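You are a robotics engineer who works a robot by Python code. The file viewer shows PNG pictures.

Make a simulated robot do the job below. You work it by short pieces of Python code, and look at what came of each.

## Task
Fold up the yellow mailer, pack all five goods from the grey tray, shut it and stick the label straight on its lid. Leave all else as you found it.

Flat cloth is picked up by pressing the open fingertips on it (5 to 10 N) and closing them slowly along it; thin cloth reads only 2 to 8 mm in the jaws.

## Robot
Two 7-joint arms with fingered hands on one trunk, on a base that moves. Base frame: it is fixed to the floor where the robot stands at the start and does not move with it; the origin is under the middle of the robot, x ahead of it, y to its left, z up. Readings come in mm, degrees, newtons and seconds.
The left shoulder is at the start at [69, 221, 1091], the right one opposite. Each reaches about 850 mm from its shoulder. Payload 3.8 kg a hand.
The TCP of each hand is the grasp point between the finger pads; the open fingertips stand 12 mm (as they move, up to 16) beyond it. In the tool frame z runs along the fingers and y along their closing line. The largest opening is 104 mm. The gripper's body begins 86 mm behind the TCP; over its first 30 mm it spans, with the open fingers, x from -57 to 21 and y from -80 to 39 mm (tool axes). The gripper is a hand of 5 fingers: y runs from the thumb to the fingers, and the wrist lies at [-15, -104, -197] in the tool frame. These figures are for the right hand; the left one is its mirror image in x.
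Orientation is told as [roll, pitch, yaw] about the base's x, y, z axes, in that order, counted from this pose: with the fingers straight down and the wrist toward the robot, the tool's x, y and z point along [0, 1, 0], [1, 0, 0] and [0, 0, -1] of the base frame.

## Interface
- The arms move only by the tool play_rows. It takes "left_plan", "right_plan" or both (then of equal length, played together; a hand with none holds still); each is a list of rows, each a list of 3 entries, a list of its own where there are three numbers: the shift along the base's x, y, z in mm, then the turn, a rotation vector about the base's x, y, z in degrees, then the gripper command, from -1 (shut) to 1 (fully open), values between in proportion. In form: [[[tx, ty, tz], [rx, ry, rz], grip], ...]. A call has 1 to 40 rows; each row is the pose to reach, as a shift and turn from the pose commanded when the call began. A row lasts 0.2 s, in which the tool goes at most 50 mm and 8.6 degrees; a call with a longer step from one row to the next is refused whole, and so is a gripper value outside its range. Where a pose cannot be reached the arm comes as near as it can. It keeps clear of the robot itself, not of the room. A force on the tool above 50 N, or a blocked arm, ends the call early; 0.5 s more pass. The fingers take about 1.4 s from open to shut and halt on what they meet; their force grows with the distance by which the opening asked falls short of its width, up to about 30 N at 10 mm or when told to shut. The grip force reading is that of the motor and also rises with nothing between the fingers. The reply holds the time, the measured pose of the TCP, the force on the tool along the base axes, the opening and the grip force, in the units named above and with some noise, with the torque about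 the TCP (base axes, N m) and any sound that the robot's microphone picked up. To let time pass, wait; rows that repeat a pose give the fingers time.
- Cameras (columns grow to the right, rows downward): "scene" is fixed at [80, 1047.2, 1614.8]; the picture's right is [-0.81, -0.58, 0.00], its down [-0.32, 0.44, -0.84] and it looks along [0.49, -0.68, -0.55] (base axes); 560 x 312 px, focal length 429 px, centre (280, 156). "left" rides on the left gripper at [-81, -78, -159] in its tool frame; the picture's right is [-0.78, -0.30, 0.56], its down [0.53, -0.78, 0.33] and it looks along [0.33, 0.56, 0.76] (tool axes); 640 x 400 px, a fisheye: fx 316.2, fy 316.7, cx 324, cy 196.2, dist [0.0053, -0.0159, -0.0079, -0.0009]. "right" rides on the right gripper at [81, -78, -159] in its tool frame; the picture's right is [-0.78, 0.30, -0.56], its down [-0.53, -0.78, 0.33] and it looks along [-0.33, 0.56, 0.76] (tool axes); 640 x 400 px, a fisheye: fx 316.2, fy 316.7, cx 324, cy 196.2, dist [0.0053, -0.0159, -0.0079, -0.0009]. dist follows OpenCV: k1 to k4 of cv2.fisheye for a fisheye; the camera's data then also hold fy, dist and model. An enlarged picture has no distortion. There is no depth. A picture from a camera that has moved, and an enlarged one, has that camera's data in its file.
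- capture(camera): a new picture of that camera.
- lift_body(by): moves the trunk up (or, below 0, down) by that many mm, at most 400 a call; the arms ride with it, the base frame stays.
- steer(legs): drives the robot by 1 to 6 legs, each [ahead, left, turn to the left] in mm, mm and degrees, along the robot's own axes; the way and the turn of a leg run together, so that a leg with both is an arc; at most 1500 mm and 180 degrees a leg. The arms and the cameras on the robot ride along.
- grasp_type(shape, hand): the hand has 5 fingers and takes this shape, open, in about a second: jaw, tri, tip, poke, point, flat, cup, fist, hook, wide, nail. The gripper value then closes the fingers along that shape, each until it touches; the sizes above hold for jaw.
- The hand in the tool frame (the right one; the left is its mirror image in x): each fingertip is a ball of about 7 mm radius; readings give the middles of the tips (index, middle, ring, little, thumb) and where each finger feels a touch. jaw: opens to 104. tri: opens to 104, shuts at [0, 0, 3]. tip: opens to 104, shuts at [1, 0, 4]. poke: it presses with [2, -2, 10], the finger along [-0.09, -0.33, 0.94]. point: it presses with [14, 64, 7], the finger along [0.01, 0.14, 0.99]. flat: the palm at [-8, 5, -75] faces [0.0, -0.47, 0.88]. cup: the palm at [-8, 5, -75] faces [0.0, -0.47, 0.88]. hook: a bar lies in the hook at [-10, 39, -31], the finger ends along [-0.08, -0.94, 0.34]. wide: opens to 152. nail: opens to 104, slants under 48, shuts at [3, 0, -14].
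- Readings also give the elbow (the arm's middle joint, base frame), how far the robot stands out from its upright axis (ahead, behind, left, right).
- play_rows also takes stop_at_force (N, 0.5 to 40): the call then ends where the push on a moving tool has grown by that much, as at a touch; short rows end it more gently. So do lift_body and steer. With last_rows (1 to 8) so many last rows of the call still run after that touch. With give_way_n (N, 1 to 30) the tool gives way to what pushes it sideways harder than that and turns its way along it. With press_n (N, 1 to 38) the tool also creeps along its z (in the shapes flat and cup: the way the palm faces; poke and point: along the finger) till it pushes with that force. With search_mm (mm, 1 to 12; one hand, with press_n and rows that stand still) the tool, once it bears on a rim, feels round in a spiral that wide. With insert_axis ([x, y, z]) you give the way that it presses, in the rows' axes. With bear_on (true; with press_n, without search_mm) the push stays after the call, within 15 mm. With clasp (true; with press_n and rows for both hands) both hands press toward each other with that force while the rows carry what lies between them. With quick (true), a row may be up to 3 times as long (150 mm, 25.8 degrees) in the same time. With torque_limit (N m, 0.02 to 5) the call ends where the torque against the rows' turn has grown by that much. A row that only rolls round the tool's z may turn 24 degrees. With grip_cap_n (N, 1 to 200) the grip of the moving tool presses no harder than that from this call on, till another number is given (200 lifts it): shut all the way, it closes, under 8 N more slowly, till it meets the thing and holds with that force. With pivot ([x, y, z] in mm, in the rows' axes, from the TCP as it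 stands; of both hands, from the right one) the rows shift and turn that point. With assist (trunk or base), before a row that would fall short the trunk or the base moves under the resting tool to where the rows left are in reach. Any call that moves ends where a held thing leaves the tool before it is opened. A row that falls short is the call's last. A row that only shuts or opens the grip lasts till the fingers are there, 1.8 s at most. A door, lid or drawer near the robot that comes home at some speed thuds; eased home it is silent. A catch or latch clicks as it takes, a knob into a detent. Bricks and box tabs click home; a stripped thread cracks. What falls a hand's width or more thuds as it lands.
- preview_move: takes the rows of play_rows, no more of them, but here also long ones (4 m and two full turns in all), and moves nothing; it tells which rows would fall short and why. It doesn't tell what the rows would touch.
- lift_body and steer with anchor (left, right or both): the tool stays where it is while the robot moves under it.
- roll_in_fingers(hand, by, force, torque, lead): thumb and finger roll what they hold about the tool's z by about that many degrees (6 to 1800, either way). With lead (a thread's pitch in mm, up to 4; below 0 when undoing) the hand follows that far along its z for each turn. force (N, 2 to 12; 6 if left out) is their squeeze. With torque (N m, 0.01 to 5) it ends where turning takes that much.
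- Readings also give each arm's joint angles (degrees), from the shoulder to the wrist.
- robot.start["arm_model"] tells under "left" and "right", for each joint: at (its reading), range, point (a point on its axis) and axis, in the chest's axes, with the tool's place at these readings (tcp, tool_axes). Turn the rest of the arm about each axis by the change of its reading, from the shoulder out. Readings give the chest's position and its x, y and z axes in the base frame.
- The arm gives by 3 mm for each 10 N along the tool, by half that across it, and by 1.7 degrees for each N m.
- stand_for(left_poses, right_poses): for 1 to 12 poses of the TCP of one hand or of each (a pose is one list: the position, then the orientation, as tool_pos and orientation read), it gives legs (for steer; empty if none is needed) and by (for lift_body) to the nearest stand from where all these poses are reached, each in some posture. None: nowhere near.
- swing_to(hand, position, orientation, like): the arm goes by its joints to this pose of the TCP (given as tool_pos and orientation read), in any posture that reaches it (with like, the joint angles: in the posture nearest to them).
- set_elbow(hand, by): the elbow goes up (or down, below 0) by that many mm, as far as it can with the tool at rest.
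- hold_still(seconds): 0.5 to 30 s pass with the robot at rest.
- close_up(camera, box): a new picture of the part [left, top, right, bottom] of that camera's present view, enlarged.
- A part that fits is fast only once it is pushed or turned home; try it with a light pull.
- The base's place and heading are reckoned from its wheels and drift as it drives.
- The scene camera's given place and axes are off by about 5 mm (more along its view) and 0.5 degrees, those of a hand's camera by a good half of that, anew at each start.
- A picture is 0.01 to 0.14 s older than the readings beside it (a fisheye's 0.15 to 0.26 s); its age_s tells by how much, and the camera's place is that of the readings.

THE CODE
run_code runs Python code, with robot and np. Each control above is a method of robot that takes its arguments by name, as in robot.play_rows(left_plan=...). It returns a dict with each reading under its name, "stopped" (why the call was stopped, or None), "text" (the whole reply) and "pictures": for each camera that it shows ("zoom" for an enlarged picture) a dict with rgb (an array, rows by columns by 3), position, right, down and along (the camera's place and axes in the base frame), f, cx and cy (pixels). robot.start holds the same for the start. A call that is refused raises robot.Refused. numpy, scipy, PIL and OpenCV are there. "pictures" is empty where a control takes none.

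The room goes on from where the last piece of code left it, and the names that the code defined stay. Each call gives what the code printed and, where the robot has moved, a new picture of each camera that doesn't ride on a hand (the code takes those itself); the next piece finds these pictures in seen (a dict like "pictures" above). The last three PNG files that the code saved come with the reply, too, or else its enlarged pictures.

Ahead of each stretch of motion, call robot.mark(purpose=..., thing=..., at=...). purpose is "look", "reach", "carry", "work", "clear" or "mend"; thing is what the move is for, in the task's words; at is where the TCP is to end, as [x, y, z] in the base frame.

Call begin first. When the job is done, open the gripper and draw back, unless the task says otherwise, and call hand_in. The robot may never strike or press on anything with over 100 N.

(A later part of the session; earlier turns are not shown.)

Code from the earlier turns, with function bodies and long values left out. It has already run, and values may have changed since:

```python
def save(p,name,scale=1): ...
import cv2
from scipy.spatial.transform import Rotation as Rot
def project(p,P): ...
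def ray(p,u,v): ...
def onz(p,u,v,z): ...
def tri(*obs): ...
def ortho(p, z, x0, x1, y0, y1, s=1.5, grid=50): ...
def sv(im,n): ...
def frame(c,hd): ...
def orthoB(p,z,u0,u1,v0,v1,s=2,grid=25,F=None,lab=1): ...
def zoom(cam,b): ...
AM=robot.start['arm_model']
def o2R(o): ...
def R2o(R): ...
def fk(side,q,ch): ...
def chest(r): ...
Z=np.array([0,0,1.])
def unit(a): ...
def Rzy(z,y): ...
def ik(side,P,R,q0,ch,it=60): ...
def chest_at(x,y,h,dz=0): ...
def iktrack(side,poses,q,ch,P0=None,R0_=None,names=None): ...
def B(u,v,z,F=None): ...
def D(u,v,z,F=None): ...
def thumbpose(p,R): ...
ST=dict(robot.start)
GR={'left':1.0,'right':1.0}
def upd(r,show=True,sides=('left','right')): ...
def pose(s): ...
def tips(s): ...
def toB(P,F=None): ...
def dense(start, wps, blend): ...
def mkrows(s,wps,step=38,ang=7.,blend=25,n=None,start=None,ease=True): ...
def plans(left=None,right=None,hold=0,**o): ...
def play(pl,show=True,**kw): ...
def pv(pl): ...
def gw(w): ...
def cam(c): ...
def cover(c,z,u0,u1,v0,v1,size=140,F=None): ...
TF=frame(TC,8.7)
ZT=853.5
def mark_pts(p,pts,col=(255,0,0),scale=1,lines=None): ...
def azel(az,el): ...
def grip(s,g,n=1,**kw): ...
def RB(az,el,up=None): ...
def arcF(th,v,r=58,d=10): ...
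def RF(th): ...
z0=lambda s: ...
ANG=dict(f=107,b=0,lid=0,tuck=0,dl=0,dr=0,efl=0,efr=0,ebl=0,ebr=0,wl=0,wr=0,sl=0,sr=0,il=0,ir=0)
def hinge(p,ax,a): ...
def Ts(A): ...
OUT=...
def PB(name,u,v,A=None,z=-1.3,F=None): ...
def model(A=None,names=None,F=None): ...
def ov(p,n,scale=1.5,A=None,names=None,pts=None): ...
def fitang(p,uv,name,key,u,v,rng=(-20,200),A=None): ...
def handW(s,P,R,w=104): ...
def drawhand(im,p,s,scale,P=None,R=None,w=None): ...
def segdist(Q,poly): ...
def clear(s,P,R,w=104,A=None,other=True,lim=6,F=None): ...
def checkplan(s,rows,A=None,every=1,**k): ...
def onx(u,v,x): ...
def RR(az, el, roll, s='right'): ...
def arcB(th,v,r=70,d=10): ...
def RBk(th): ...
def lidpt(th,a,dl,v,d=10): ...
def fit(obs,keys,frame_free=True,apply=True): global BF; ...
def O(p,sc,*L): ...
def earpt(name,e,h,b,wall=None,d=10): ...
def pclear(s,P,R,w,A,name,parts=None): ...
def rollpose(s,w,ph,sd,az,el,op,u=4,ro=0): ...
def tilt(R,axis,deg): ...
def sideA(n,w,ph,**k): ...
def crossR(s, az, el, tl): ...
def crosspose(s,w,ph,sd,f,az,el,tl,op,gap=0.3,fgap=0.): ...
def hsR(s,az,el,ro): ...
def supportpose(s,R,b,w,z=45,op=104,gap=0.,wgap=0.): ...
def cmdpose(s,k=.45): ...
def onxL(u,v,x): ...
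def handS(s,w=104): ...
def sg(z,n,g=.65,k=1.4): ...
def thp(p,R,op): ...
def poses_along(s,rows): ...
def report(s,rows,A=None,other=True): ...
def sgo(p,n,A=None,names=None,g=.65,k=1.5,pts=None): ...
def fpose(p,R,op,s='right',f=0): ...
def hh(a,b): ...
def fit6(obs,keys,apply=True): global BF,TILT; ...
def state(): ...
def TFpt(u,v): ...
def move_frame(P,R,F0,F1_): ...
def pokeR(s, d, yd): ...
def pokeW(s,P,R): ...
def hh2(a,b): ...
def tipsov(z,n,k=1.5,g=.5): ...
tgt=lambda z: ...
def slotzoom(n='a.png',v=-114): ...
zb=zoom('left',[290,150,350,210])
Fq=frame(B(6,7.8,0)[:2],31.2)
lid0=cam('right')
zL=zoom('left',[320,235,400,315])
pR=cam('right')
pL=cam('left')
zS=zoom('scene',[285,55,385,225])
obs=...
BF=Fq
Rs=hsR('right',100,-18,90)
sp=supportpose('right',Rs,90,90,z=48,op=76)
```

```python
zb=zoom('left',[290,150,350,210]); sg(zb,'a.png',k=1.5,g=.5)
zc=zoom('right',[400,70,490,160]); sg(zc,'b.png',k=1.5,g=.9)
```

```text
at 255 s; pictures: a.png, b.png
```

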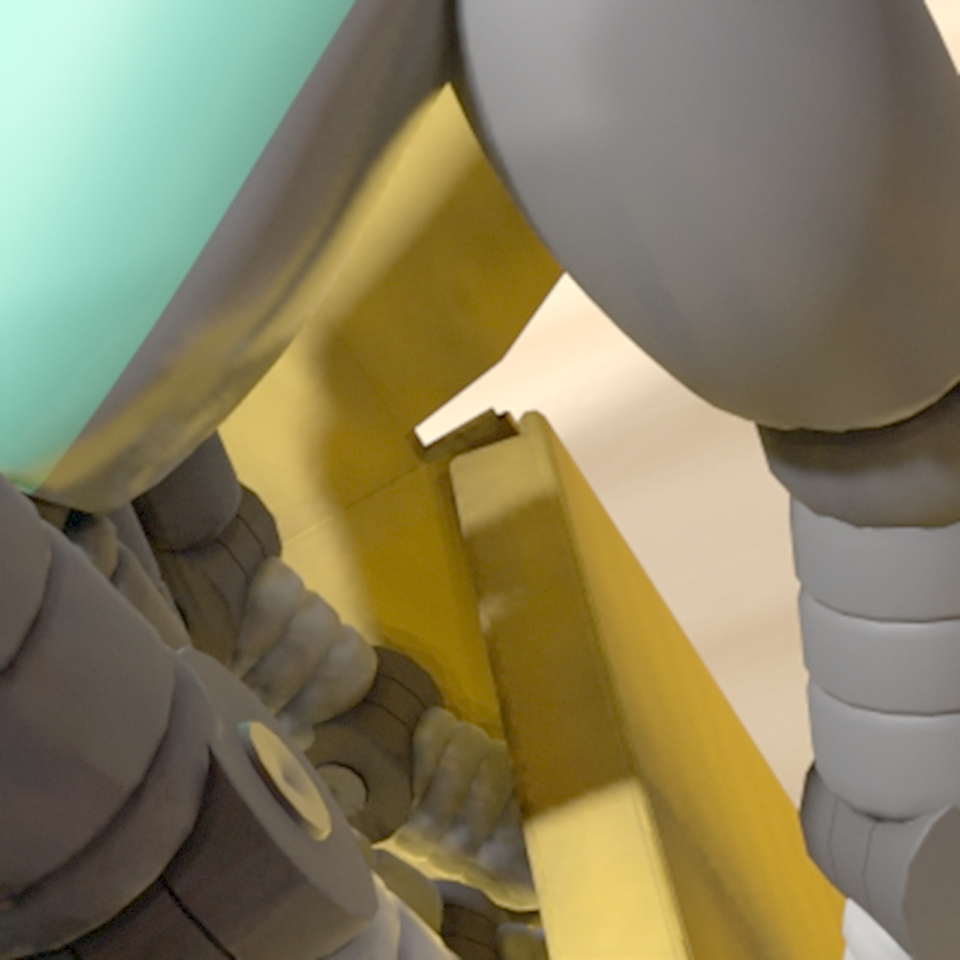

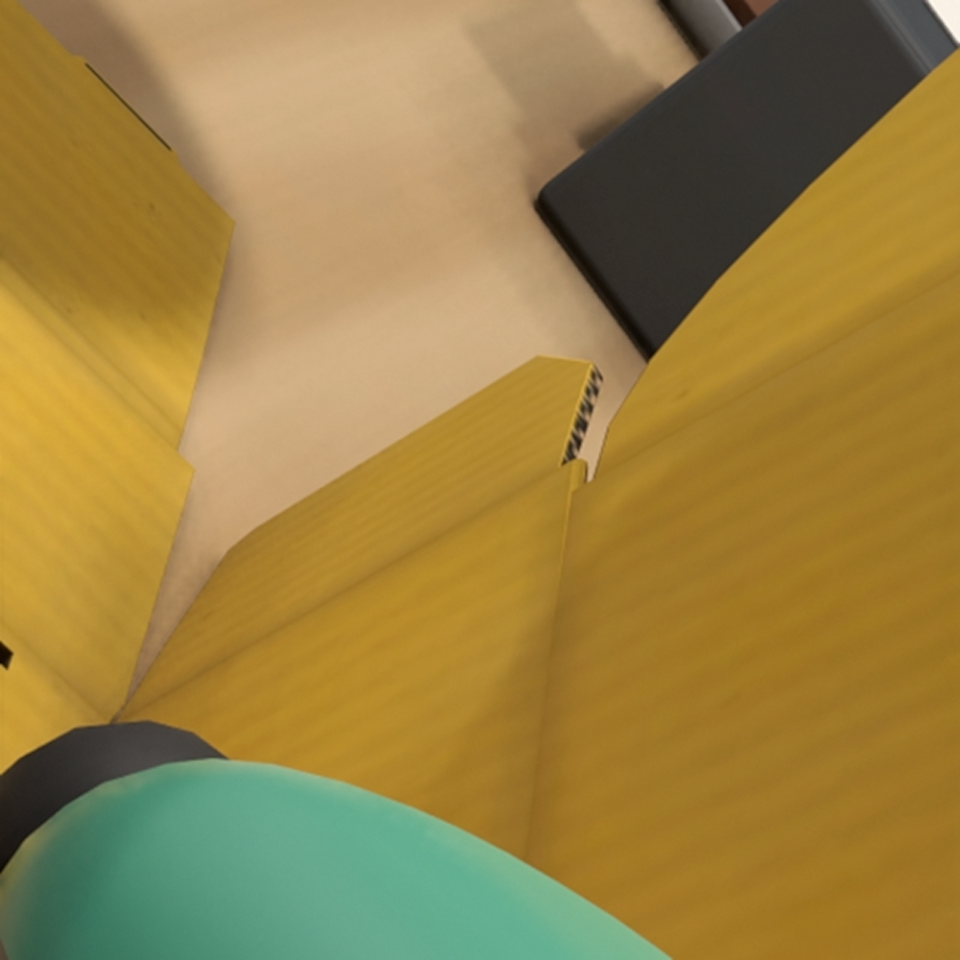

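```python
obs=O(zL,1.2,('wr',-75.5,-196,294,364),('f',-149,-117,280,458))+O(pL,1.5,('wr',-75.5,-120,594,503),('lid',294,-110,356,82),('lid',294,110,141,257))+O(zb,1.5,('wr',75.5,-196,532,415),('b',149.5,-117,494,410,-2.6))+O(pR,1.5,('wr',-75.5,-120,290,298,-2),('wr',-75.5,-196,333,212),('lid',294,110,856,80))+O(zc,1.5,('b',149.5,117,583,461),('base',74.5,120,120,714,0),('wl',75.5,196,192,468,0),('il',68.5,274.5,234,222,0),('ebl',143.5,162,595,364,0),('ebl',130,186,538,356,0))
fit(obs,['f','b','lid','ebl','wl']); state()
for th in (ANG['b'],ANG['f']): print(th, -1.3+69*np.sin(np.radians(th))+45*np.cos(np.radians(th)))
```

```text
frame [602.9  21.9  30.4] {'f': np.float64(83.5), 'b': np.float64(85.1), 'lid': np.float64(-1.5), 'ebl': np.float64(-10.0), 'wl': np.float64(1.6)} res mm [1.5 0.3 1.6 0.5 3.8 1.7 0.8 2.4 2.5 6.6 4.2 4.8 0.8 0.5 5.1 5.9]
left [[-51.2, -112.8, 80.1], [-80.4, -92.4, 117.5], [-87.4, -74.9, 119.6], [-87.7, -61.7, 123.6], [-80.2, -108.4, 115.4]]
  F(box axes) [-7.3 -2.1 41.5]
  touch 0 [ -49.  -115.1   76.6]
right [[0.2, -107.7, 37.6], [16.1, -105.5, 36.9], [33.3, -106.5, 38.2], [49.4, -103.9, 52.6], [6.4, -127.6, 36.5]]
  F(box axes) [ 3.8 -0.7  4.3]
  touch 0 [   0.7 -111.7   36.7]
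  touch 1 [  16.  -111.    36.8]
  touch 2 [  33.3 -111.8   39.5]
  touch 4 [   6.6 -121.6   36.8]
85.05277692356644 71.32365805485666
83.48459572514346 72.36052068290311
at 255 s; pictures: none, as the robot has not moved
```

```python
ANG.update(b=83.5,lid=0,ebl=-8)
PR,RRr=pose('right'); PL,RL=pose('left'); LW=pokeW('left',PL,RL)
Rs=hsR('right',96,-26,90); op=60
wp=[(PR+Z*52+D(0,-3,0),RRr,gw(18)),
    (B(14,-160,92),hsR('right',85,-66,32),gw(30)),
    fpose(B(62,-152,50),hsR('right',88,-38,76),50),
    fpose(B(95,-130,46),hsR('right',94,-28,90),op),
    fpose(B(94,-108,47),Rs,op)]
pl=plans(right=wp,step=26,ang=8,blend=12,start=cmdpose('right'))
for i,(P,R,w) in enumerate(poses_along('right',pl['right_plan'])):
    print(i,round(w),clear('right',P,R,w,other=False,lim=5),hh2(LW,handW('right',P,R,w))[0],toB(P+R@np.array([6,w/2+7,4])),toB(P+R@np.array([0,-w/2-7,3])))
pv(pl)
for u in (86,84,82,80): 
    w=fpose(B(u,-108,47),Rs,op); print(u,clear('right',w[0],Rs,op,dict(ANG,b=90),other=False,lim=5))
```

```text
0 4 ['efr:i0 4', 'ebr:m0 0', 'wr:th0 -1', 'ir:i0 -5'] 18.7 [-1.000e-01 -1.099e+02  4.940e+01] [   7.8 -127.4   49.2]
1 12 ['wr:i0 4', 'ir:i0 -2'] 19.7 [-1.000e-01 -1.073e+02  7.450e+01] [   8.6 -133.    73.9]
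2 19 [] 24.7 [   2.  -108.9   90.2] [   8.5 -141.5   87.8]
3 21 [] 30.8 [   5.3 -113.4   93.2] [   7.6 -148.8   88.4]
4 23 [] 37.2 [   9.  -118.4   94.5] [   6.5 -155.4   87.4]
5 25 [] 44.3 [  12.9 -123.8   95.8] [   5.2 -161.6   86.3]
6 27 [] 51.9 [  17.1 -129.7   97.1] [   3.8 -167.3   85. ]
7 29 [] 59.3 [  21.8 -134.8   96.8] [   2.7 -171.6   82.2]
8 32 [] 66.7 [  27.1 -138.6   94.3] [   1.9 -173.8   77.4]
9 35 [] 67.6 [  33.  -140.6   88.8] [   1.5 -173.7   70.2]
10 38 [] 67.7 [  39.2 -142.    82. ] [   1.3 -172.4   62.3]
11 41 [] 68.0 [  45.5 -144.    74.9] [   1.1 -170.7   54.8]
12 44 [] 68.4 [  51.7 -146.5   67.3] [   1.1 -168.6   47.8]
13 47 [] 68.7 [  58.2 -148.9   59.5] [   1.6 -165.9   41.4]
14 51 [] 68.3 [  67.4 -148.2   52.8] [   4.8 -160.3   37.7]
15 56 [] 67.7 [  82.5 -139.2   49.9] [  13.7 -149.1   39.9]
16 60 ['wr:th0 3'] 66.1 [  95.3 -121.3   48.4] [  21.9 -131.2   43.5]
17 60 ['ebr:th0 -6', 'wr:th0 -9', 'ir:th0 -3'] 62.3 [  94.8 -108.2   49. ] [  21.6 -119.4   44. ]
rows 18 every row is in reach
right fingertips at the last pose, as now bent (base frame): [[722.0, -40.0, 898.0], [727.0, -47.0, 883.0], [730.0, -55.0, 868.0], [743.0, -70.0, 861.0], [707.0, -55.0, 894.0]]
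86 ['b:i0 3', 'ebr:th0 -6', 'wr:th0 -8', 'ir:th0 -3']
84 ['b:i0 1', 'ebr:th0 -6', 'wr:th0 -8', 'ir:th0 -3']
82 ['b:i0 -1', 'ebr:th0 -6', 'wr:th0 -8', 'ir:th0 -3']
80 ['b:i0 -3', 'ebr:th0 -6', 'wr:th0 -8', 'ir:th0 -3']
at 255 s; pictures: scene
```

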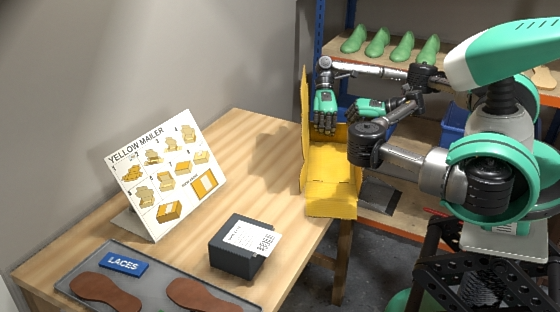

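```python
Rs=hsR('right',107,-25,90); op=66
wp=[(PR+Z*50+D(0,0,0),RRr,gw(22)),
    (B(14,-158,92),hsR('right',88,-66,32),gw(32)),
    fpose(B(64,-150,50),hsR('right',95,-38,76),54),
    fpose(B(95,-130,46),hsR('right',104,-27,90),op),
    fpose(B(94,-108,47),Rs,op)]
GR['right']=gw(20)
pl=plans(right=wp,step=30,ang=8,blend=12,start=cmdpose('right'))
pl['right_plan']=[[[0,0,0],[0,0,0],gw(20)]]+pl['right_plan']
for i,(P,R,w) in enumerate(poses_along('right',pl['right_plan'])):
    o=clear('right',P,R,w,other=False,lim=3)
    if o: print(i,round(w),o)
t=robot.preview_move(**pl)['text']; print(t.split('\n')[0])
if t.startswith('every'):
    robot.mark(purpose='reach',thing='back wall of the mailer',at=wp[-1][0].tolist())
    pl['left_plan']=[[[0,0,4],[0,0,0],GR['left']]]*len(pl['right_plan'])
    r=play(pl,grip_cap_n=200); state()
    d=D(-15,0,0)
    robot.mark(purpose='work',thing='back wall of the mailer, upright',at=(wp[-1][0]+d).tolist())
    r=play({'right_plan':[[(d*t).tolist(),[0,0,0],GR['right']] for t in (.3,.55,.75,.9,1,1)]},stop_at_force=14); state()
    slotzoom('a.png'); zL=zoom('left',[320,235,400,315]); sg(zL,'b.png',k=1.2,g=.45); sgo(cam('right'),'c.png')
```

```text
every row is in reach
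t 261.1 stopped: None | left joints allow a turn about the tool's z of: [200.0, -30.0] / right joints allow a turn about the tool's z of: [100.0, -20.0]
  L [611.3, -101.8, 933.6] [-10.4, -29.6, 27.2] F [-3.9, -3.4, 33.8] w 0.0 g 0.0 elb [ 430.  186. 1058.] q [96, -12, -93, 92, 19, -112, 111]
     left_touch [[-1.6, 5.4, 8.7], None, None, None, None]
  R [718.3, -58.6, 893.8] [64.9, -0.3, 47.3] F [0.6, -0.3, -0.2] w 67.5 g 0.1 elb [ 465. -313. 1002.] q [78, 36, -64, 46, 140, -82, -18]
left [[-50.1, -113.7, 79.0], [-78.2, -91.8, 116.8], [-85.3, -74.3, 119.0], [-85.7, -61.1, 123.1], [-78.0, -107.8, 114.6]]
  F(box axes) [-5.1 -1.  33.8]
  touch 0 [ -46.7 -114.5   75.6]
right [[95.2, -110.2, 43.9], [96.6, -117.1, 28.9], [100.0, -127.1, 16.2], [107.2, -143.9, 8.0], [19.1, -137.6, 37.3]]
  F(box axes) [ 0.4 -0.6 -0.2]
t 262.9 stopped: None | right joints allow a turn about the tool's z of: [110.0, -20.0] / heard: click, click
  L [611.6, -101.3, 933.6] [-10.4, -29.6, 27.2] F [-3.7, -2.9, 34.3] w 0.0 g 0.1 elb [ 430.  189. 1060.] q [96, -12, -93, 92, 19, -112, 111]
     left_touch [[-2.1, 4.5, 8.7], None, None, None, None]
  R [708.0, -64.5, 894.0] [65.2, -0.2, 47.3] F [1.7, 2.6, 0.4] w 67.5 g 0.0 elb [ 454. -333. 1002.] q [76, 40, -63, 51, 140, -80, -17]
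     right_touch [[6.5, 36.2, 4.8], [-8.5, 34.5, 4.5], None, None, None]
left [[-49.5, -113.4, 79.0], [-78.8, -91.5, 117.2], [-84.8, -74.1, 119.0], [-85.2, -60.9, 123.1], [-77.5, -107.6, 114.6]]
  F(box axes) [-4.7 -0.6 34.3]
  touch 0 [ -47.1 -114.7   75.2]
right [[84.1, -109.9, 44.3], [85.6, -117.7, 29.3], [88.1, -126.9, 16.3], [95.2, -143.6, 7.9], [7.2, -137.5, 37.6]]
  F(box axes) [2.8 1.4 0.4]
  touch 0 [  79.5 -110.3   44.5]
  touch 1 [  79.8 -117.1   31. ]
at 263 s; pictures: scene, a.png, b.png, c.png
```

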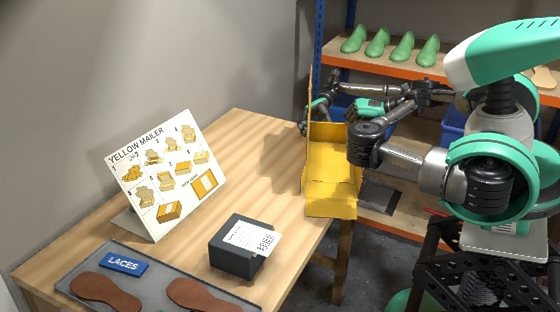

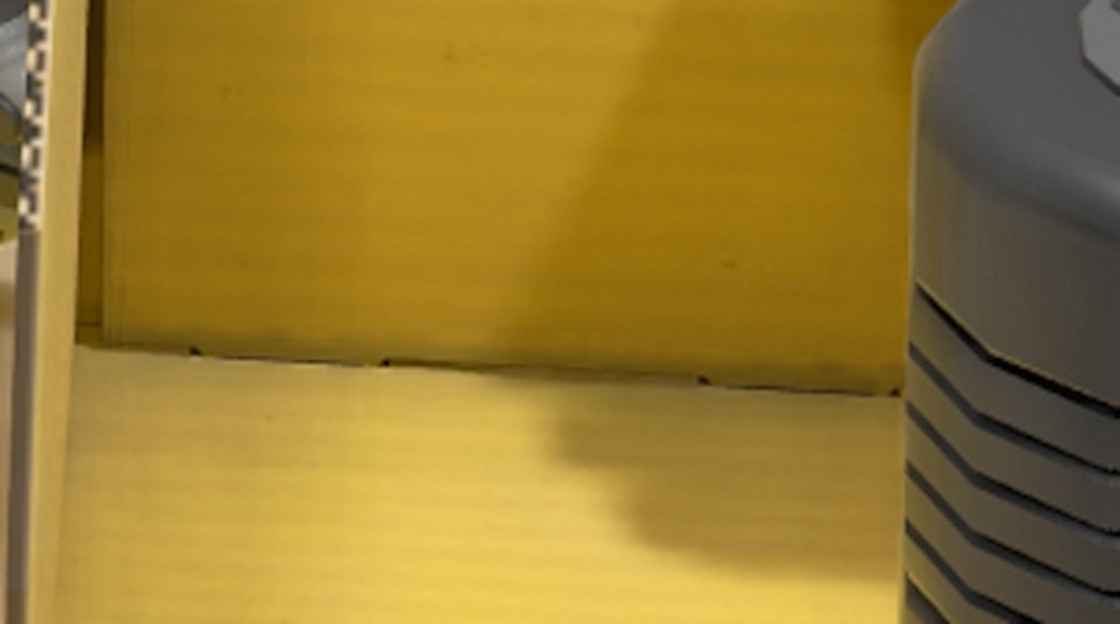

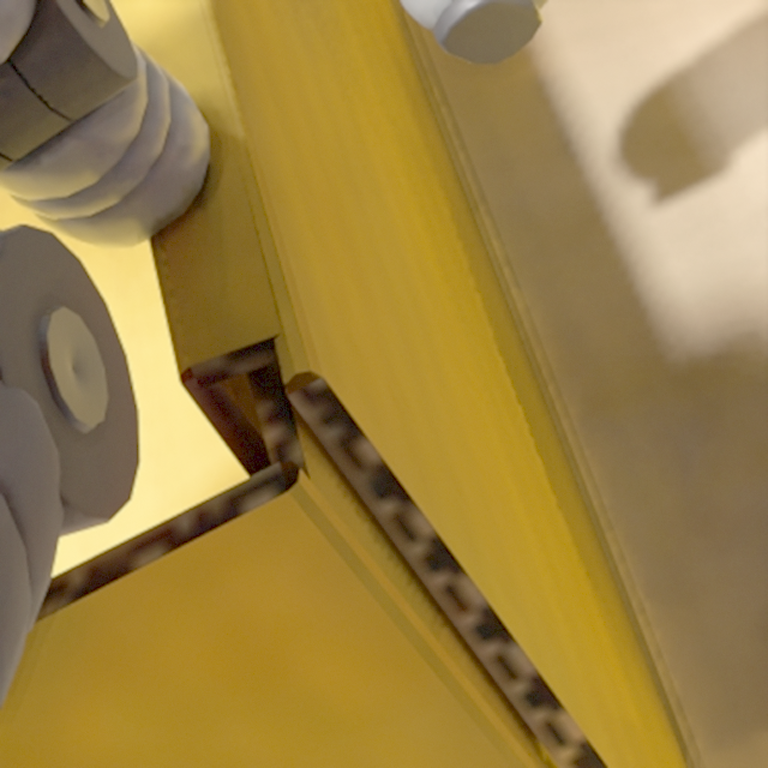

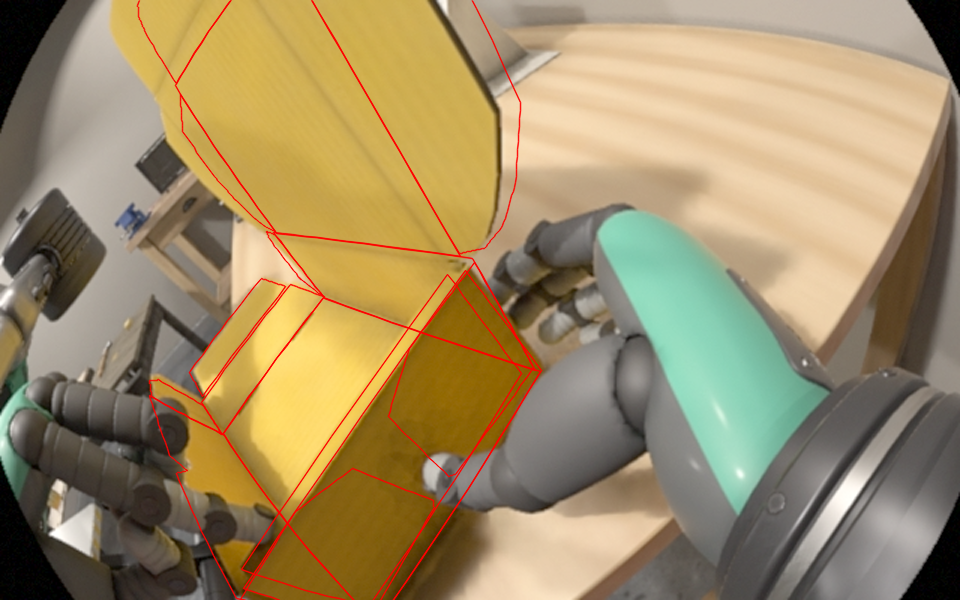

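```python
print('printer foot (right cam)',[onz(zc,u/1.5,v/1.5,851).round() .tolist() for u,v in ((536,205),(648,358))], 'edge',[onz(zc,u/1.5,v/1.5,851).round().tolist() for u,v in ((545,187),(790,0))])
pS=cam('scene'); zS=zoom('scene',[195,205,295,285]); sg(zS,'a.png',k=2,g=.8)
pL=cam('left'); pR=cam('right'); sg(pL,'b.png',k=1.5); sg(pR,'c.png',k=1.5)
```

```text
printer foot (right cam) [[521.0, 457.0, 851.0], [563.0, 465.0, 851.0]] edge [[516.0, 469.0, 851.0], [457.0, 746.0, 851.0]]
at 263 s; pictures: a.png, b.png, c.png
```

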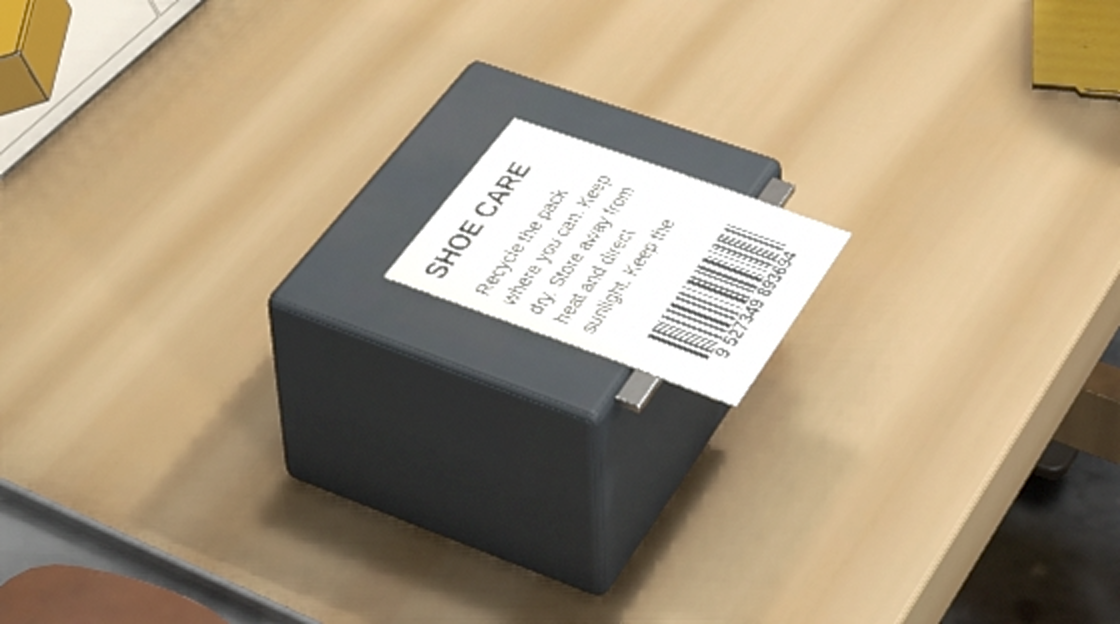

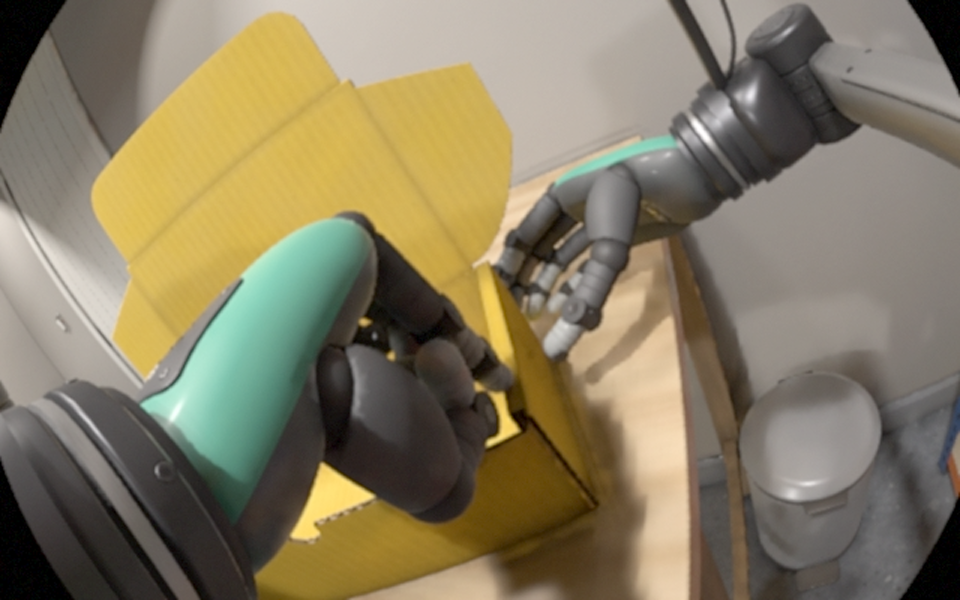

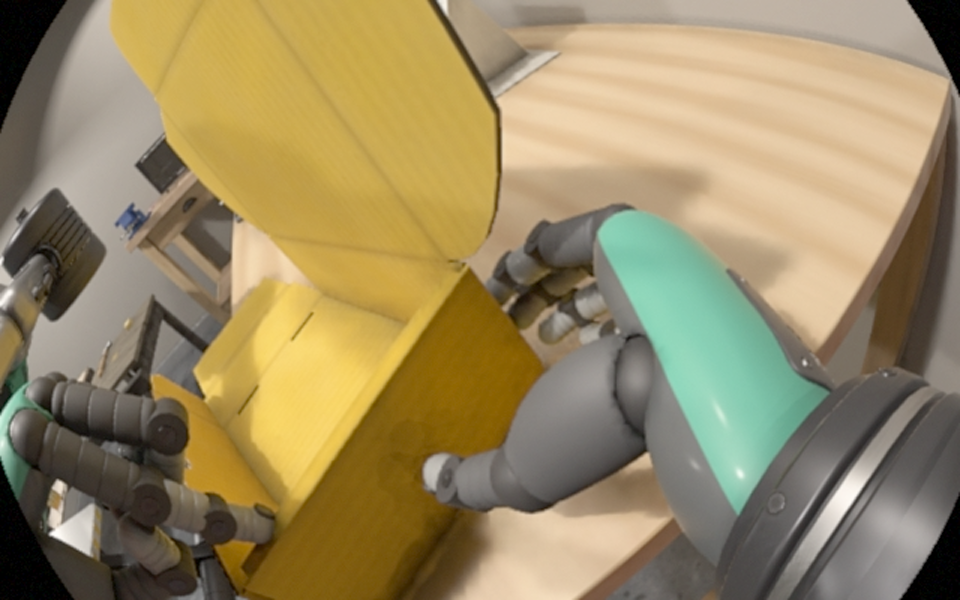

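```python
k=2
b1=onz(zS,288/k,475/k,851); b2=onz(zS,603/k,594/k,851); print(b1.round(),b2.round())
for b,(u,v) in ((b1,(272,300)),(b2,(598,418))):
    hs=np.arange(880,980,.5); e=[np.linalg.norm(project(zS,np.r_[b[:2],h])[0]*k-[u,v]) for h in hs]; print(hs[np.argmin(e)],min(e))
H=926
print('top',[onz(zS,u/k,v/k,H).round().tolist() for u,v in ((272,300),(598,418),(778,163),(472,62))])
LB=[onz(zS,u/k,v/k,H+1) for u,v in ((514,118),(851,233),(736,406),(386,277))]; print('label',np.round(LB).tolist(),[round(np.linalg.norm(LB[i]-LB[i-1]),1) for i in range(4)])
print('flap corner scene',toB(onz(zS,1033/k,84/k,ZT)))
```

```text
[620. 576. 851.] [515. 556. 851.]
923.0 6.649145873971215
923.0 5.065722589403621
top [[616.0, 577.0, 926.0], [512.0, 557.0, 926.0], [533.0, 446.0, 926.0], [638.0, 465.0, 926.0]]
label [[610.0, 478.0, 927.0], [497.0, 458.0, 927.0], [483.0, 532.0, 927.0], [595.0, 552.0, 927.0]] [np.float64(75.1), np.float64(114.4), np.float64(75.3), np.float64(113.8)]
flap corner scene [ 80.2 275.2   0. ]
at 263 s; pictures: none, as the robot has not moved
```

```python
def pokeS():
    S,N=handS('right',0); keep=[i for i,n in enumerate(N) if n.startswith('p')]; L=[S[i] for i in keep]; M=[N[i] for i in keep]
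    def seg(n,a,b,k=5):
        for t in np.linspace(0,1,k): L.append(np.array(a,float)*(1-t)+np.array(b,float)*t); M.append(n)
    seg('i',[12,30,-70,11],[3.5,7,-15,9],8); seg('tip',[3.5,7,-15,9],[1.6,.9,2.8,7.5],4)
    for n,x,dz,tp in (('m',-11,0,(-9.6,-3.4,-46)),('r',-28,-4,(-25,-8.6,-55)),('l',-43,-14,(-37.5,-7.5,-61.5))):
        seg(n,[x,30,-70+dz,11],[x,21,-23+dz,10]); seg(n,[x,21,-23+dz,10],[x,-4,-27+dz,9],4); seg(n,[x,-4,-27+dz,9],list(tp)+[8],3)
    seg('th',[0,-20,-78,16],[5,-43,-48,12]); seg('th',[5,-43,-48,12],[10,-22,-26,10]); seg('th',[10,-22,-26,10],[7,-4,-41,8],3)
    return np.array(L),M
PKS=pokeS()
def armS(s):
    sx=1 if s=='right' else -1
    L=[[-15*sx,-50,-130,32],[-15*sx,-70,-157,36],[-15*sx,-104,-197,45],[81*sx,-78,-159,24],[40*sx,-90,-178,14]]
    return np.array(L,float),['cuff','cuff','wrist','cam','cam']
def pokeW(s,P,R):
    L=PKS[0].copy()
    if s=='left': L[:,0]*=-1
    return P+L[:,:3]@R.T,L[:,3],PKS[1]
def withArm(W,s,P,R):
    L,M=armS(s); return np.vstack([W[0],P+L[:,:3]@R.T]),np.r_[W[1],L[:,3]],list(W[2])+M
PRF=frame((565,510),10.7)
def dists(W,A=None,skip=()):
    X,r,N=W; c,U,V=BF; out={}
    Xb=np.stack([(X-c)@U,(X-c)@V,X[:,2]-ZT,np.ones(len(X))],1)
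    def put(k,d):
        d=d.copy()
        for kk,pre in skip:
            if kk==k: d[[n.startswith(pre) for n in N]]=999
        i=d.argmin(); out[k]=(round(float(d[i]),1),N[i])
    for k,T in Ts(A or ANG).items():
        if k not in OUT: continue
        Q=Xb@np.linalg.inv(T).T; put(k,np.hypot(segdist(Q[:,:2],np.array(OUT[k],float)),Q[:,2]+1.3)-r-1.3)
    tu=(X-TF[0])@TF[1]; tv=(X-TF[0])@TF[2]
    put('TABLE',np.sqrt(np.maximum(0,-tu)**2+np.maximum(0,-tv)**2+np.maximum(0,np.maximum(X[:,2]-851,821-X[:,2]))**2)-r)
    pu=(X-PRF[0])@PRF[1]; pv_=(X-PRF[0])@PRF[2]
    put('PRINTER',np.sqrt(np.maximum(0,np.maximum(pu-68,-82-pu))**2+np.maximum(0,np.abs(pv_)-62)**2+np.maximum(0,X[:,2]-930)**2)-r)
    return out
def near(d,lim=6): return {k:v for k,v in d.items() if v[0]<lim}
TIP=np.array([-1.6,.9,2.8])
def pk(s,tip,az,el,roll):
    # finger along (az,el) in the box frame; roll 0: back of the finger up, + toward the handshake pose
    Rf=RR(az,el,roll,s); R=pokeR(s,Rf[:,2],Rf[:,1]); t=TIP*[1 if s=='left' else -1,1,1]
    return tip-R@t,R
ANG.update(b=86,f=84,sr=88,ir=92,efl=0,ebl=-8,wl=0)
res=[]
for az in (-110,-90,-70,-50):
 for el in (-30,-45,-60):
  for roll in (0,30,60,90):
    m=(99,)
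    for e in (-14,10,35,60,90,120,143):
        p,A=earpt('ebl',e,44,50,d=9); P,R=pk('left',p,az,el,roll)
        d=dists(withArm(pokeW('left',P,R),'left',P,R),A,skip=[('ebl',('tip',))]); k_=min(d,key=lambda k:d[k][0])
        if d[k_][0]<m[0]: m=(d[k_][0],k_,d[k_][1],e)
    res.append((m,az,el,roll))
for x in sorted(res,key=lambda x:-x[0][0])[:14]: print(x)
```

```text
((-4.2, 'ebl', 'm', 143), -110, -30, 90)
((-4.2, 'ebl', 'm', 143), -110, -45, 90)
((-4.8, 'ebl', 'm', 143), -110, -60, 90)
((-6.1, 'ebl', 'i', -14), -90, -60, 90)
((-6.2, 'ebl', 'i', -14), -90, -60, 60)
((-6.9, 'ebl', 'i', -14), -90, -45, 60)
((-6.9, 'ebl', 'i', -14), -90, -45, 90)
((-7.3, 'ebl', 'i', -14), -90, -30, 90)
((-8.5, 'ebl', 'r', 143), -90, -60, 30)
((-9.0, 'ebl', 'i', -14), -70, -60, 90)
((-9.0, 'ebl', 'i', -14), -50, -60, 0)
((-9.1, 'ebl', 'i', -14), -70, -60, 60)
((-9.1, 'ebl', 'i', -14), -50, -60, 30)
((-9.2, 'ebl', 'i', -14), -70, -60, 30)
at 263 s; pictures: none, as the robot has not moved
```

```python
def earpose(name,e,h,b,az,el,roll,gap=0.):
    d=22
    while True:
        p,A=earpt(name,e,h,b,d=d); P,R=pk('left',p,az,el,roll); W=withArm(pokeW('left',P,R),'left',P,R); D_=dists(W,A)
        if D_[name][0]<=gap or d<6: return P,R,D_,p
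        d-=max(.5,(D_[name][0]-gap)*.7)
seqB=[(-16,-108,-40,80),(10,-102,-40,80),(35,-96,-40,78),(60,-88,-40,74),(90,-76,-42,68),(120,-66,-45,62),(141,-60,-47,58)]
seqF=[(-6,-60,-50,20),(15,-62,-50,22),(40,-68,-50,25),(65,-76,-50,28),(90,-86,-50,30),(120,-98,-50,32),(141,-106,-50,34)]
for name,seq in (('ebl',seqB),('efl',seqF)):
    if name=='efl': ANG['ebl']=80
    for e,az,el,ro in seq:
        P,R,D_,p=earpose(name,e,46,48,az,el,ro); print(name,e,toB(p),near(D_,14))
ANG['ebl']=-8
```

```text
ebl -16 [110.8 157.4  42.3] {'ebl': (-0.4, 'th')}
ebl 10 [ 89.7 167.9  43.7] {'ebl': (-4.5, 'th')}
ebl 35 [ 57.4 161.4  46. ] {'ebl': (-0.0, 'tip')}
ebl 60 [ 40.5 148.4  47.2] {'ebl': (-0.2, 'tip')}
ebl 90 [ 29.8 125.6  47.9] {'efl': (11.0, 'cuff'), 'ebl': (-0.2, 'tip')}
ebl 120 [ 31.9 100.5  47.8] {'efl': (-15.0, 'cuff'), 'ebl': (-0.2, 'tip')}
ebl 141 [40.9 85.1 47.2] {'f': (13.6, 'cuff'), 'efl': (-23.2, 'cuff'), 'ebl': (-0.2, 'tip')}
efl -6 [-95.3 163.6  42.8] {'efl': (-0.0, 'm')}
efl 15 [-75.3 165.6  44.9] {'efl': (-0.1, 'tip')}
efl 40 [-55.2 159.3  47. ] {'efl': (-0.2, 'tip')}
efl 65 [-39.7 145.1  48.6] {'efl': (-0.2, 'tip')}
efl 90 [-31.6 125.6  49.5] {'efl': (-0.2, 'tip')}
efl 120 [-33.7 100.4  49.2] {'efl': (-0.2, 'tip'), 'ebl': (-2.8, 'l')}
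efl 141 [-42.6  85.1  48.3] {'f': (13.1, 'th'), 'efl': (-0.2, 'tip'), 'ebl': (-3.3, 'l')}
at 263 s; pictures: none, as the robot has not moved
```

```python
from scipy.optimize import minimize
def ear_opt(name,e,x0,xprev=None):
    def f(x,ret=False):
        az,el,ro,h,b=x
        p,A=earpt(name,e,h,b,d=8.8); P,R=pk('left',p,az,el,ro); W=withArm(pokeW('left',P,R),'left',P,R)
        D_=dists(W,A,skip=[(name,('tip',))])
        c=sum(max(0,(2 if k==name and v[1]=='i' else 9)-v[0])**2 for k,v in D_.items())
        c+=np.sum(((np.array(x)-x0)/[12,10,18,2.5,3])**2)
        return (P,R,D_,p) if ret else c
    s=minimize(f,np.array(x0,float),method='Powell',options=dict(maxfev=250,xtol=.5,ftol=.02))
    return s.x,f(s.x,True)
import time; t0=time.time()
ANG.update(efl=0,ebl=-8)
for e,x0 in ((-16,(-108,-50,60,48,52)),(10,(-102,-50,60,48,52)),(45,(-94,-50,55,48,50)),(90,(-82,-52,48,48,48)),(141,(-70,-55,40,48,48))):
    x,(P,R,D_,p)=ear_opt('ebl',e,x0); print('ebl',e,x.round(),near(D_,10))
ANG['ebl']=80
for e,x0 in ((-8,(-64,-52,25,48,50)),(45,(-70,-52,25,48,48)),(90,(-80,-54,25,48,48)),(141,(-95,-58,25,48,46))):
    x,(P,R,D_,p)=ear_opt('efl',e,x0); print('efl',e,x.round(),near(D_,10))
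ANG['ebl']=-8; print(time.time()-t0)
```

```text
ebl -16 [-116.  -50.   60.   50.   55.] {'ebl': (0.9, 'i')}
ebl 10 [-105.  -49.   60.   48.   52.] {'ebl': (1.9, 'i')}
ebl 45 [-94. -50.  55.  48.  50.] {'ebl': (5.5, 'i')}
ebl 90 [-82. -52.  48.  48.  48.] {'ebl': (8.7, 'i')}
ebl 141 [-65. -56.  43.  54.  48.] {'ebl': (7.5, 'i')}
efl -8 [-56. -49.  25.  48.  50.] {'efl': (1.7, 'i')}
efl 45 [-70. -52.  25.  48.  48.] {'efl': (6.8, 'i')}
efl 90 [-80. -54.  25.  48.  48.] {'efl': (8.1, 'i')}
efl 141 [-94. -68.  25.  49.  47.] {'f': (8.8, 'th'), 'efl': (3.4, 'i'), 'ebl': (8.9, 'l')}
4.242868661880493
at 263 s; pictures: none, as the robot has not moved
```

```python
ANG.update(b=86,f=84,efl=0,ebl=-8)
PR,RRr=pose('right'); PL,RL=pose('left')
def earwp(name,e,az,el,ro,h,b,d=8.8):
    p,A=earpt(name,e,h,b,d=d); P,R=pk('left',p,az,el,ro); return (P,R,None)
SB=[(-20,-115,-50,60,50,54),(10,-105,-49,60,48,52),(28,-99,-49,58,48,51),(45,-94,-50,55,48,50),(68,-88,-51,52,48,49),(90,-82,-52,48,48,48),(108,-76,-53,46,50,48),(125,-70,-55,44,52,48),(140,-65,-56,43,54,48)]
wB=[earwp('ebl',*x) for x in SB]
wl=[(PL+Z*40+D(-3,8,0),RL),pk('left',B(-30,90,135),-55,-70,45),pk('left',B(45,218,112),-90,-55,55),pk('left',B(112,196,70),-112,-50,60),wB[0]]
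Rr=pokeR('right',D(.08,0,-1),D(1,.1,0)); Pr=B(18,-12,104)
wr=[(PR+D(10,-6,0),RRr,GR['right']),(PR+D(2,-48,6),RRr,gw(56)),(B(-5,-150,112),hsR('right',100,-55,92),gw(30)),(Pr,Rr,gw(12))]
rl=mkrows('left',wl,step=40,ang=8,blend=25,start=cmdpose('left')); rr=mkrows('right',wr,step=36,ang=8,blend=20,start=cmdpose('right')); N=max(len(rl),len(rr))
rl=mkrows('left',wl,step=40,ang=8,blend=25,start=cmdpose('left'),n=N); rr=mkrows('right',wr,step=36,ang=8,blend=20,start=cmdpose('right'),n=N)
def along(s,rows,start=None):
    P0,R0=start or pose(s)
    return [(P0+np.array(t),Rot.from_rotvec(rv,degrees=True).as_matrix()@R0,(g+1)*52) for t,rv,g in rows]
for i,(a,b) in enumerate(zip(along('left',rl,cmdpose('left')),along('right',rr,cmdpose('right')))):
    WL=withArm(pokeW('left',*a[:2]),'left',*a[:2]); WR=withArm(handW('right',*b),'right',*b[:2])
    print(i,'L',near(dists(WL),8),'R',near(dists(WR),8),hh2(WL,WR)[0])
pl={'left_plan':rl,'right_plan':rr}; pv(pl)
Pd=B(18,-12,7)-Rr@(TIP*[-1,1,1]); print(near(dists(withArm(pokeW('right',Pd,Rr),'right',Pd,Rr)),15))
```

```text
0 L {'efr': (4.0, 'tip'), 'wr': (3.4, 'tip'), 'ir': (-0.2, 'tip')} R {'b': (4.4, 'i0'), 'ebr': (4.4, 'i0'), 'wr': (6.5, 'i0'), 'TABLE': (4.2, 'l0')} 72.1
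1 L {} R {} 109.5
2 L {} R {} 132.1
3 L {} R {} 151.3
4 L {} R {} 174.7
5 L {} R {} 197.0
6 L {} R {} 220.9
7 L {} R {} 237.8
8 L {} R {} 249.2
9 L {} R {} 260.9
10 L {} R {} 268.4
11 L {} R {} 252.4
12 L {} R {} 231.2
13 L {} R {} 199.7
14 L {'ebl': (1.0, 'th')} R {} 178.8
rows 15 left hand would fall short: row 7, 8, 9, 10, 11, 12, 13, 14, 15 (row 7: joint 4 at its end (1 is at the shoulder); short by 7.0 mm and 1.0 degrees; another posture of the arm reaches the last pose; with assist the robot looks for a place from which the rows are in reach)
left fingertips at the last pose, as now bent (base frame): [[610.0, 217.0, 898.0], [594.0, 263.0, 917.0], [595.0, 280.0, 910.0], [599.0, 292.0, 906.0], [589.0, 249.0, 923.0]]
right fingertips at the last pose, as now bent (base frame): [[652.0, 48.0, 971.0], [660.0, 34.0, 970.0], [670.0, 20.0, 971.0], [678.0, 6.0, 982.0], [595.0, -2.0, 938.0]]
{'base': (-0.5, 'tip'), 'f': (0.4, 'cuff'), 'TABLE': (2.0, 'tip')}
at 263 s; pictures: scene
```

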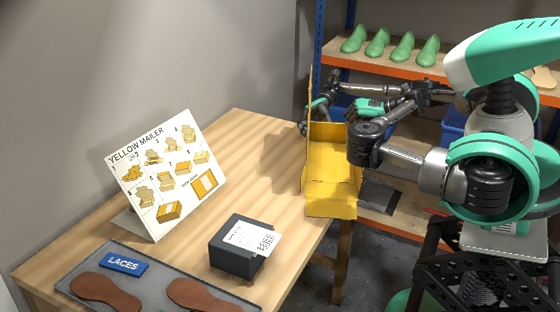

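```python
SF=[(-10,-58,-49,25,48,50),(15,-63,-50,25,48,49),(45,-70,-52,25,48,48),(68,-75,-53,25,48,48),(90,-80,-55,25,48,48),(115,-86,-61,25,48,48),(140,-94,-68,25,49,47)]
wF=[earwp('efl',*x) for x in SF]
def lp(tip,el,op,az=-90,roll=0,f=1):
    R=RR(az,el,roll,'left'); return fpose(tip,R,op,'left',f)
key=[('b0',wB[0]),('b90',wB[5]),('b140',wB[-1]),('f0',wF[0]),('f90',wF[4]),('f140',wF[-1]),
     ('lift0',lp(B(-48,255,-14),8,90)),('lift45',lp(B(-40,215,82),4,90)),('lift90',lp(B(-20,128,125),0,82)),('r45',lp(B(0,89,120),-25,80)),('r90',lp(B(10,67,88),-52,64)),('r135',lp(B(20,74,50),-80,42)),('r180',lp(B(25,106,35),-90,9))]
sh=np.array([143,241,1091.])
for n,w in key:
    wrist=w[0]+w[1]@np.array([15,-104,-197]); print(n,wrist.round(),'d now',round(np.linalg.norm(wrist-sh)),'back120',round(np.linalg.norm(wrist-sh+120*TF[1])),'back160',round(np.linalg.norm(wrist-sh+160*TF[1])))
Rq=pokeR('right',D(.1,.1,-1),D(1,.1,0)); Pq=B(-45,114,83)
o=robot.stand_for(left_poses=[list(w[0])+list(R2o(w[1])) for n,w in key[:12]],right_poses=[list(Pd)+list(R2o(Rr)),list(Pq)+list(R2o(Rq))]); print(o['text'])
```

```text
b0 [468. 388. 944.] d now 385 back120 495 back160 533
b90 [364. 241. 939.] d now 268 back120 373 back160 409
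b140 [379. 162. 954.] d now 284 back120 385 back160 421
f0 [222. 186. 905.] d now 209 back120 274 back160 303
f90 [341. 258. 935.] d now 252 back120 355 back160 391
f140 [396. 244. 984.] d now 274 back120 387 back160 425
lift0 [346. 373. 657.] d now 497 back120 561 back160 586
lift45 [367. 353. 766.] d now 410 back120 490 back160 520
lift90 [423. 298. 826.] d now 389 back120 484 back160 518
r45 [437. 313. 922.] d now 347 back120 455 back160 492
r90 [ 462.  291. 1012.] d now 332 back120 449 back160 489
r135 [ 503.  240. 1079.] d now 360 back120 479 back160 519
r180 [ 516.  228. 1090.] d now 373 back120 492 back160 531
solution.py:74: UserWarning: Gimbal lock detected. Setting third angle to zero since it is not possible to uniquely determine all angles.
legs: [[-150.0, 150.0, 0.0]]
by: -100.0
at 263 s; pictures: scene
```

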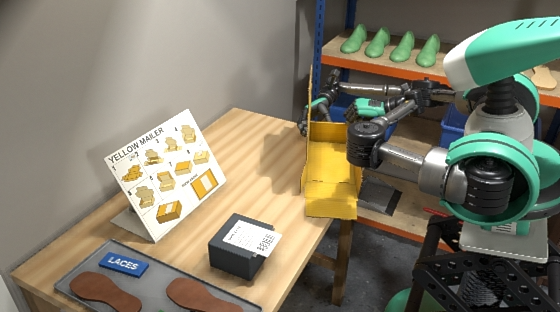

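```python
def track(side,poses,q,ch,names,show=True):
    p,r_,_,_=fk(side,q,ch); lo,hi=np.array(AM[side]['range']).T; out=[]
    for nm,w in zip(names,poses):
        P,R=w[:2]; rv=Rot.from_matrix(R@r_.T).as_rotvec(); n=int(max(np.linalg.norm(P-p)/40,np.degrees(np.linalg.norm(rv))/8))+1; worst=0
        for k in range(1,n+1):
            q,ep,er,pts=ik(side,p+(P-p)*k/n,Rot.from_rotvec(rv*k/n).as_matrix()@r_,q,ch); worst=max(worst,ep)
        p,r_=P,R
        if show: print('  ',nm,np.round(q).astype(int).tolist(),'err %.0f'%worst,'elb',np.round(pts[3]).astype(int).tolist())
    return q
ch=chest(r); qL=np.array(ST['left_joint angles']); qR=np.array(ST['right_joint angles'])
for back,left,up in ((150,150,0),(150,60,0),(130,150,-80)):
    c2=(ch[0]-back*TF[1]+left*TF[2]+up*Z,ch[1]); print(back,left,up)
    track('left',[wl[1]]+[w for n,w in key],qL,c2,['mid']+[n for n,w in key])
    track('right',[(Pr,Rr),(Pd,Rr),(Pq,Rq)],qR,c2,['above','floor','strip'])
```

```text
150 150 0
   mid [100, 5, -90, 97, 15, -93, 110] err 0 elb [260, 401, 1081]
   b0 [79, 36, -81, 78, -7, 8, 117] err 0 elb [181, 542, 998]
   b90 [63, 28, -71, 101, -23, -41, 110] err 0 elb [167, 505, 929]
   b140 [66, 13, -73, 91, -24, -59, 105] err 0 elb [202, 439, 930]
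   f0 [55, 29, -84, 120, -48, -68, 106] err 0 elb [138, 505, 899]
   f90 [70, 35, -82, 107, -31, -29, 111] err 0 elb [166, 536, 961]
   f140 [95, 28, -99, 97, -3, -15, 102] err 0 elb [218, 513, 1054]
   lift0 [24, 5, -18, 56, -27, 85, 49] err 0 elb [57, 391, 813]
   lift45 [22, 7, -20, 80, -30, 63, 59] err 0 elb [44, 401, 811]
   lift90 [34, 2, -25, 75, -35, 52, 62] err 0 elb [103, 378, 831]
   r45 [49, 18, -43, 84, -48, 29, 92] err 0 elb [146, 462, 880]
   r90 [86, 27, -81, 83, -63, 20, 137] err 0 elb [214, 508, 1020]
   r135 [105, 14, -97, 68, -68, 40, 157] err 0 elb [249, 449, 1104]
   r180 [107, 10, -100, 62, -67, 50, 157] err 0 elb [254, 427, 1115]
   above [89, 62, -73, 93, 87, -35, 2] err 0 elb [231, -292, 1065]
   floor [80, 61, -77, 91, 86, -23, -2] err 0 elb [228, -289, 1037]
   strip [82, 69, -73, 121, 55, -33, 43] err 0 elb [201, -314, 1055]
150 60 0
   mid [100, 22, -90, 113, 15, -91, 109] err 0 elb [248, 399, 1082]
   b0 [80, 46, -82, 78, -1, 18, 113] err 0 elb [162, 492, 1011]
   b90 [51, 39, -57, 108, -18, -31, 101] err 0 elb [122, 463, 916]
   b140 [55, 26, -60, 103, -23, -52, 96] err 0 elb [164, 406, 902]
   f0 [36, 44, -65, 130, -52, -52, 105] err 0 elb [59, 472, 890]
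   f90 [56, 48, -66, 113, -28, -17, 105] err 0 elb [111, 494, 946]
   f140 [94, 43, -98, 104, 0, -7, 96] err 0 elb [182, 486, 1055]
   lift0 [26, 19, -27, 56, -11, 89, 49] err 0 elb [64, 370, 827]
   lift45 [24, 25, -26, 81, -11, 66, 55] err 0 elb [48, 396, 833]
   lift90 [35, 19, -31, 80, -15, 54, 59] err 0 elb [103, 376, 844]
   r45 [51, 34, -47, 88, -26, 32, 81] err 0 elb [135, 445, 909]
   r90 [87, 41, -83, 89, -43, 24, 119] err 0 elb [189, 475, 1034]
   r135 [111, 27, -106, 77, -54, 38, 146] err 0 elb [233, 423, 1128]
   r180 [114, 23, -110, 73, -56, 46, 149] err 0 elb [241, 402, 1143]
   above [95, 53, -81, 97, 69, -35, 25] err 0 elb [277, -347, 1073]
   floor [86, 52, -84, 94, 59, -25, 29] err 0 elb [274, -345, 1039]
   strip [83, 53, -75, 120, 40, -43, 58] err 0 elb [269, -350, 1038]
130 150 -80
   mid [105, 4, -81, 99, 21, -99, 103] err 0 elb [279, 401, 1032]
   b0 [97, 42, -95, 89, 34, 2, 91] err 0 elb [197, 571, 991]
   b90 [61, 26, -59, 111, -9, -48, 91] err 0 elb [187, 501, 843]
   b140 [65, 11, -62, 100, -18, -65, 89] err 0 elb [223, 432, 847]
   f0 [53, 26, -74, 131, -38, -71, 90] err 0 elb [159, 496, 811]
   f90 [69, 35, -70, 117, -7, -34, 87] err 0 elb [184, 543, 883]
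   f140 [97, 31, -89, 105, 30, -22, 72] err 0 elb [231, 530, 989]
   lift0 [19, 18, -29, 83, -12, 67, 48] err 0 elb [36, 452, 735]
   lift45 [24, 21, -30, 98, -14, 46, 55] err 0 elb [59, 468, 746]
   lift90 [39, 14, -37, 91, -18, 35, 59] err 0 elb [132, 441, 767]
   r45 [67, 31, -61, 96, -22, 14, 86] err 0 elb [191, 528, 874]
   r90 [115, 29, -107, 91, -18, 10, 117] err 0 elb [232, 522, 1063]
   r135 [135, 8, -130, 73, -15, 32, 138] err 0 elb [238, 420, 1157]
   r180 [137, 2, -134, 67, -16, 41, 141] err 0 elb [239, 392, 1162]
   above [96, 64, -70, 97, 89, -44, 6] err 0 elb [246, -295, 1007]
   floor [87, 66, -74, 99, 85, -32, 5] err 0 elb [235, -302, 983]
   strip [92, 71, -71, 125, 68, -42, 40] err 0 elb [216, -317, 1003]
at 263 s; pictures: none, as the robot has not moved
```

```python
print([onz(lid0,u/1.5,v/1.5,0).round().tolist() for u,v in ((135,47),(100,5),(130,5),(30,100),(110,130))])
def floorview(p,n,x0=-1500,x1=900,y0=-900,y1=1500,s=3):
    xs=np.arange(x1,x0,-s); ys=np.arange(y1,y0,-s); G=np.stack(np.meshgrid(xs,ys,indexing='ij'),-1).reshape(-1,2)
    X=np.c_[G,np.zeros(len(G))]; uv=project(p,X).astype(np.float32); fr=((X-p['position'])@p['along'])>0.1*np.linalg.norm(X-p['position'],axis=1)
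    uv[~fr]=-9; im=cv2.remap(np.ascontiguousarray(p['rgb']),uv[:,0].reshape(len(xs),-1),uv[:,1].reshape(len(xs),-1),cv2.INTER_LINEAR)
    for c,col in (((108,7),(255,0,0)),((-63,133),(0,0,255))): cv2.circle(im,(int((y1-c[1])/s),int((x1-c[0])/s)),int(380/s),col,1)
    sv(im,n)
floorview(lid0,'a.png'); floorview(cam('right'),'b.png'); floorview(cam('scene'),'c.png')
```

```text
[[-639.0, -32.0, 0.0], [-945.0, -163.0, 0.0], [-900.0, -40.0, 0.0], [-522.0, -412.0, 0.0], [-297.0, -141.0, 0.0]]
at 263 s; pictures: a.png, b.png, c.png
```

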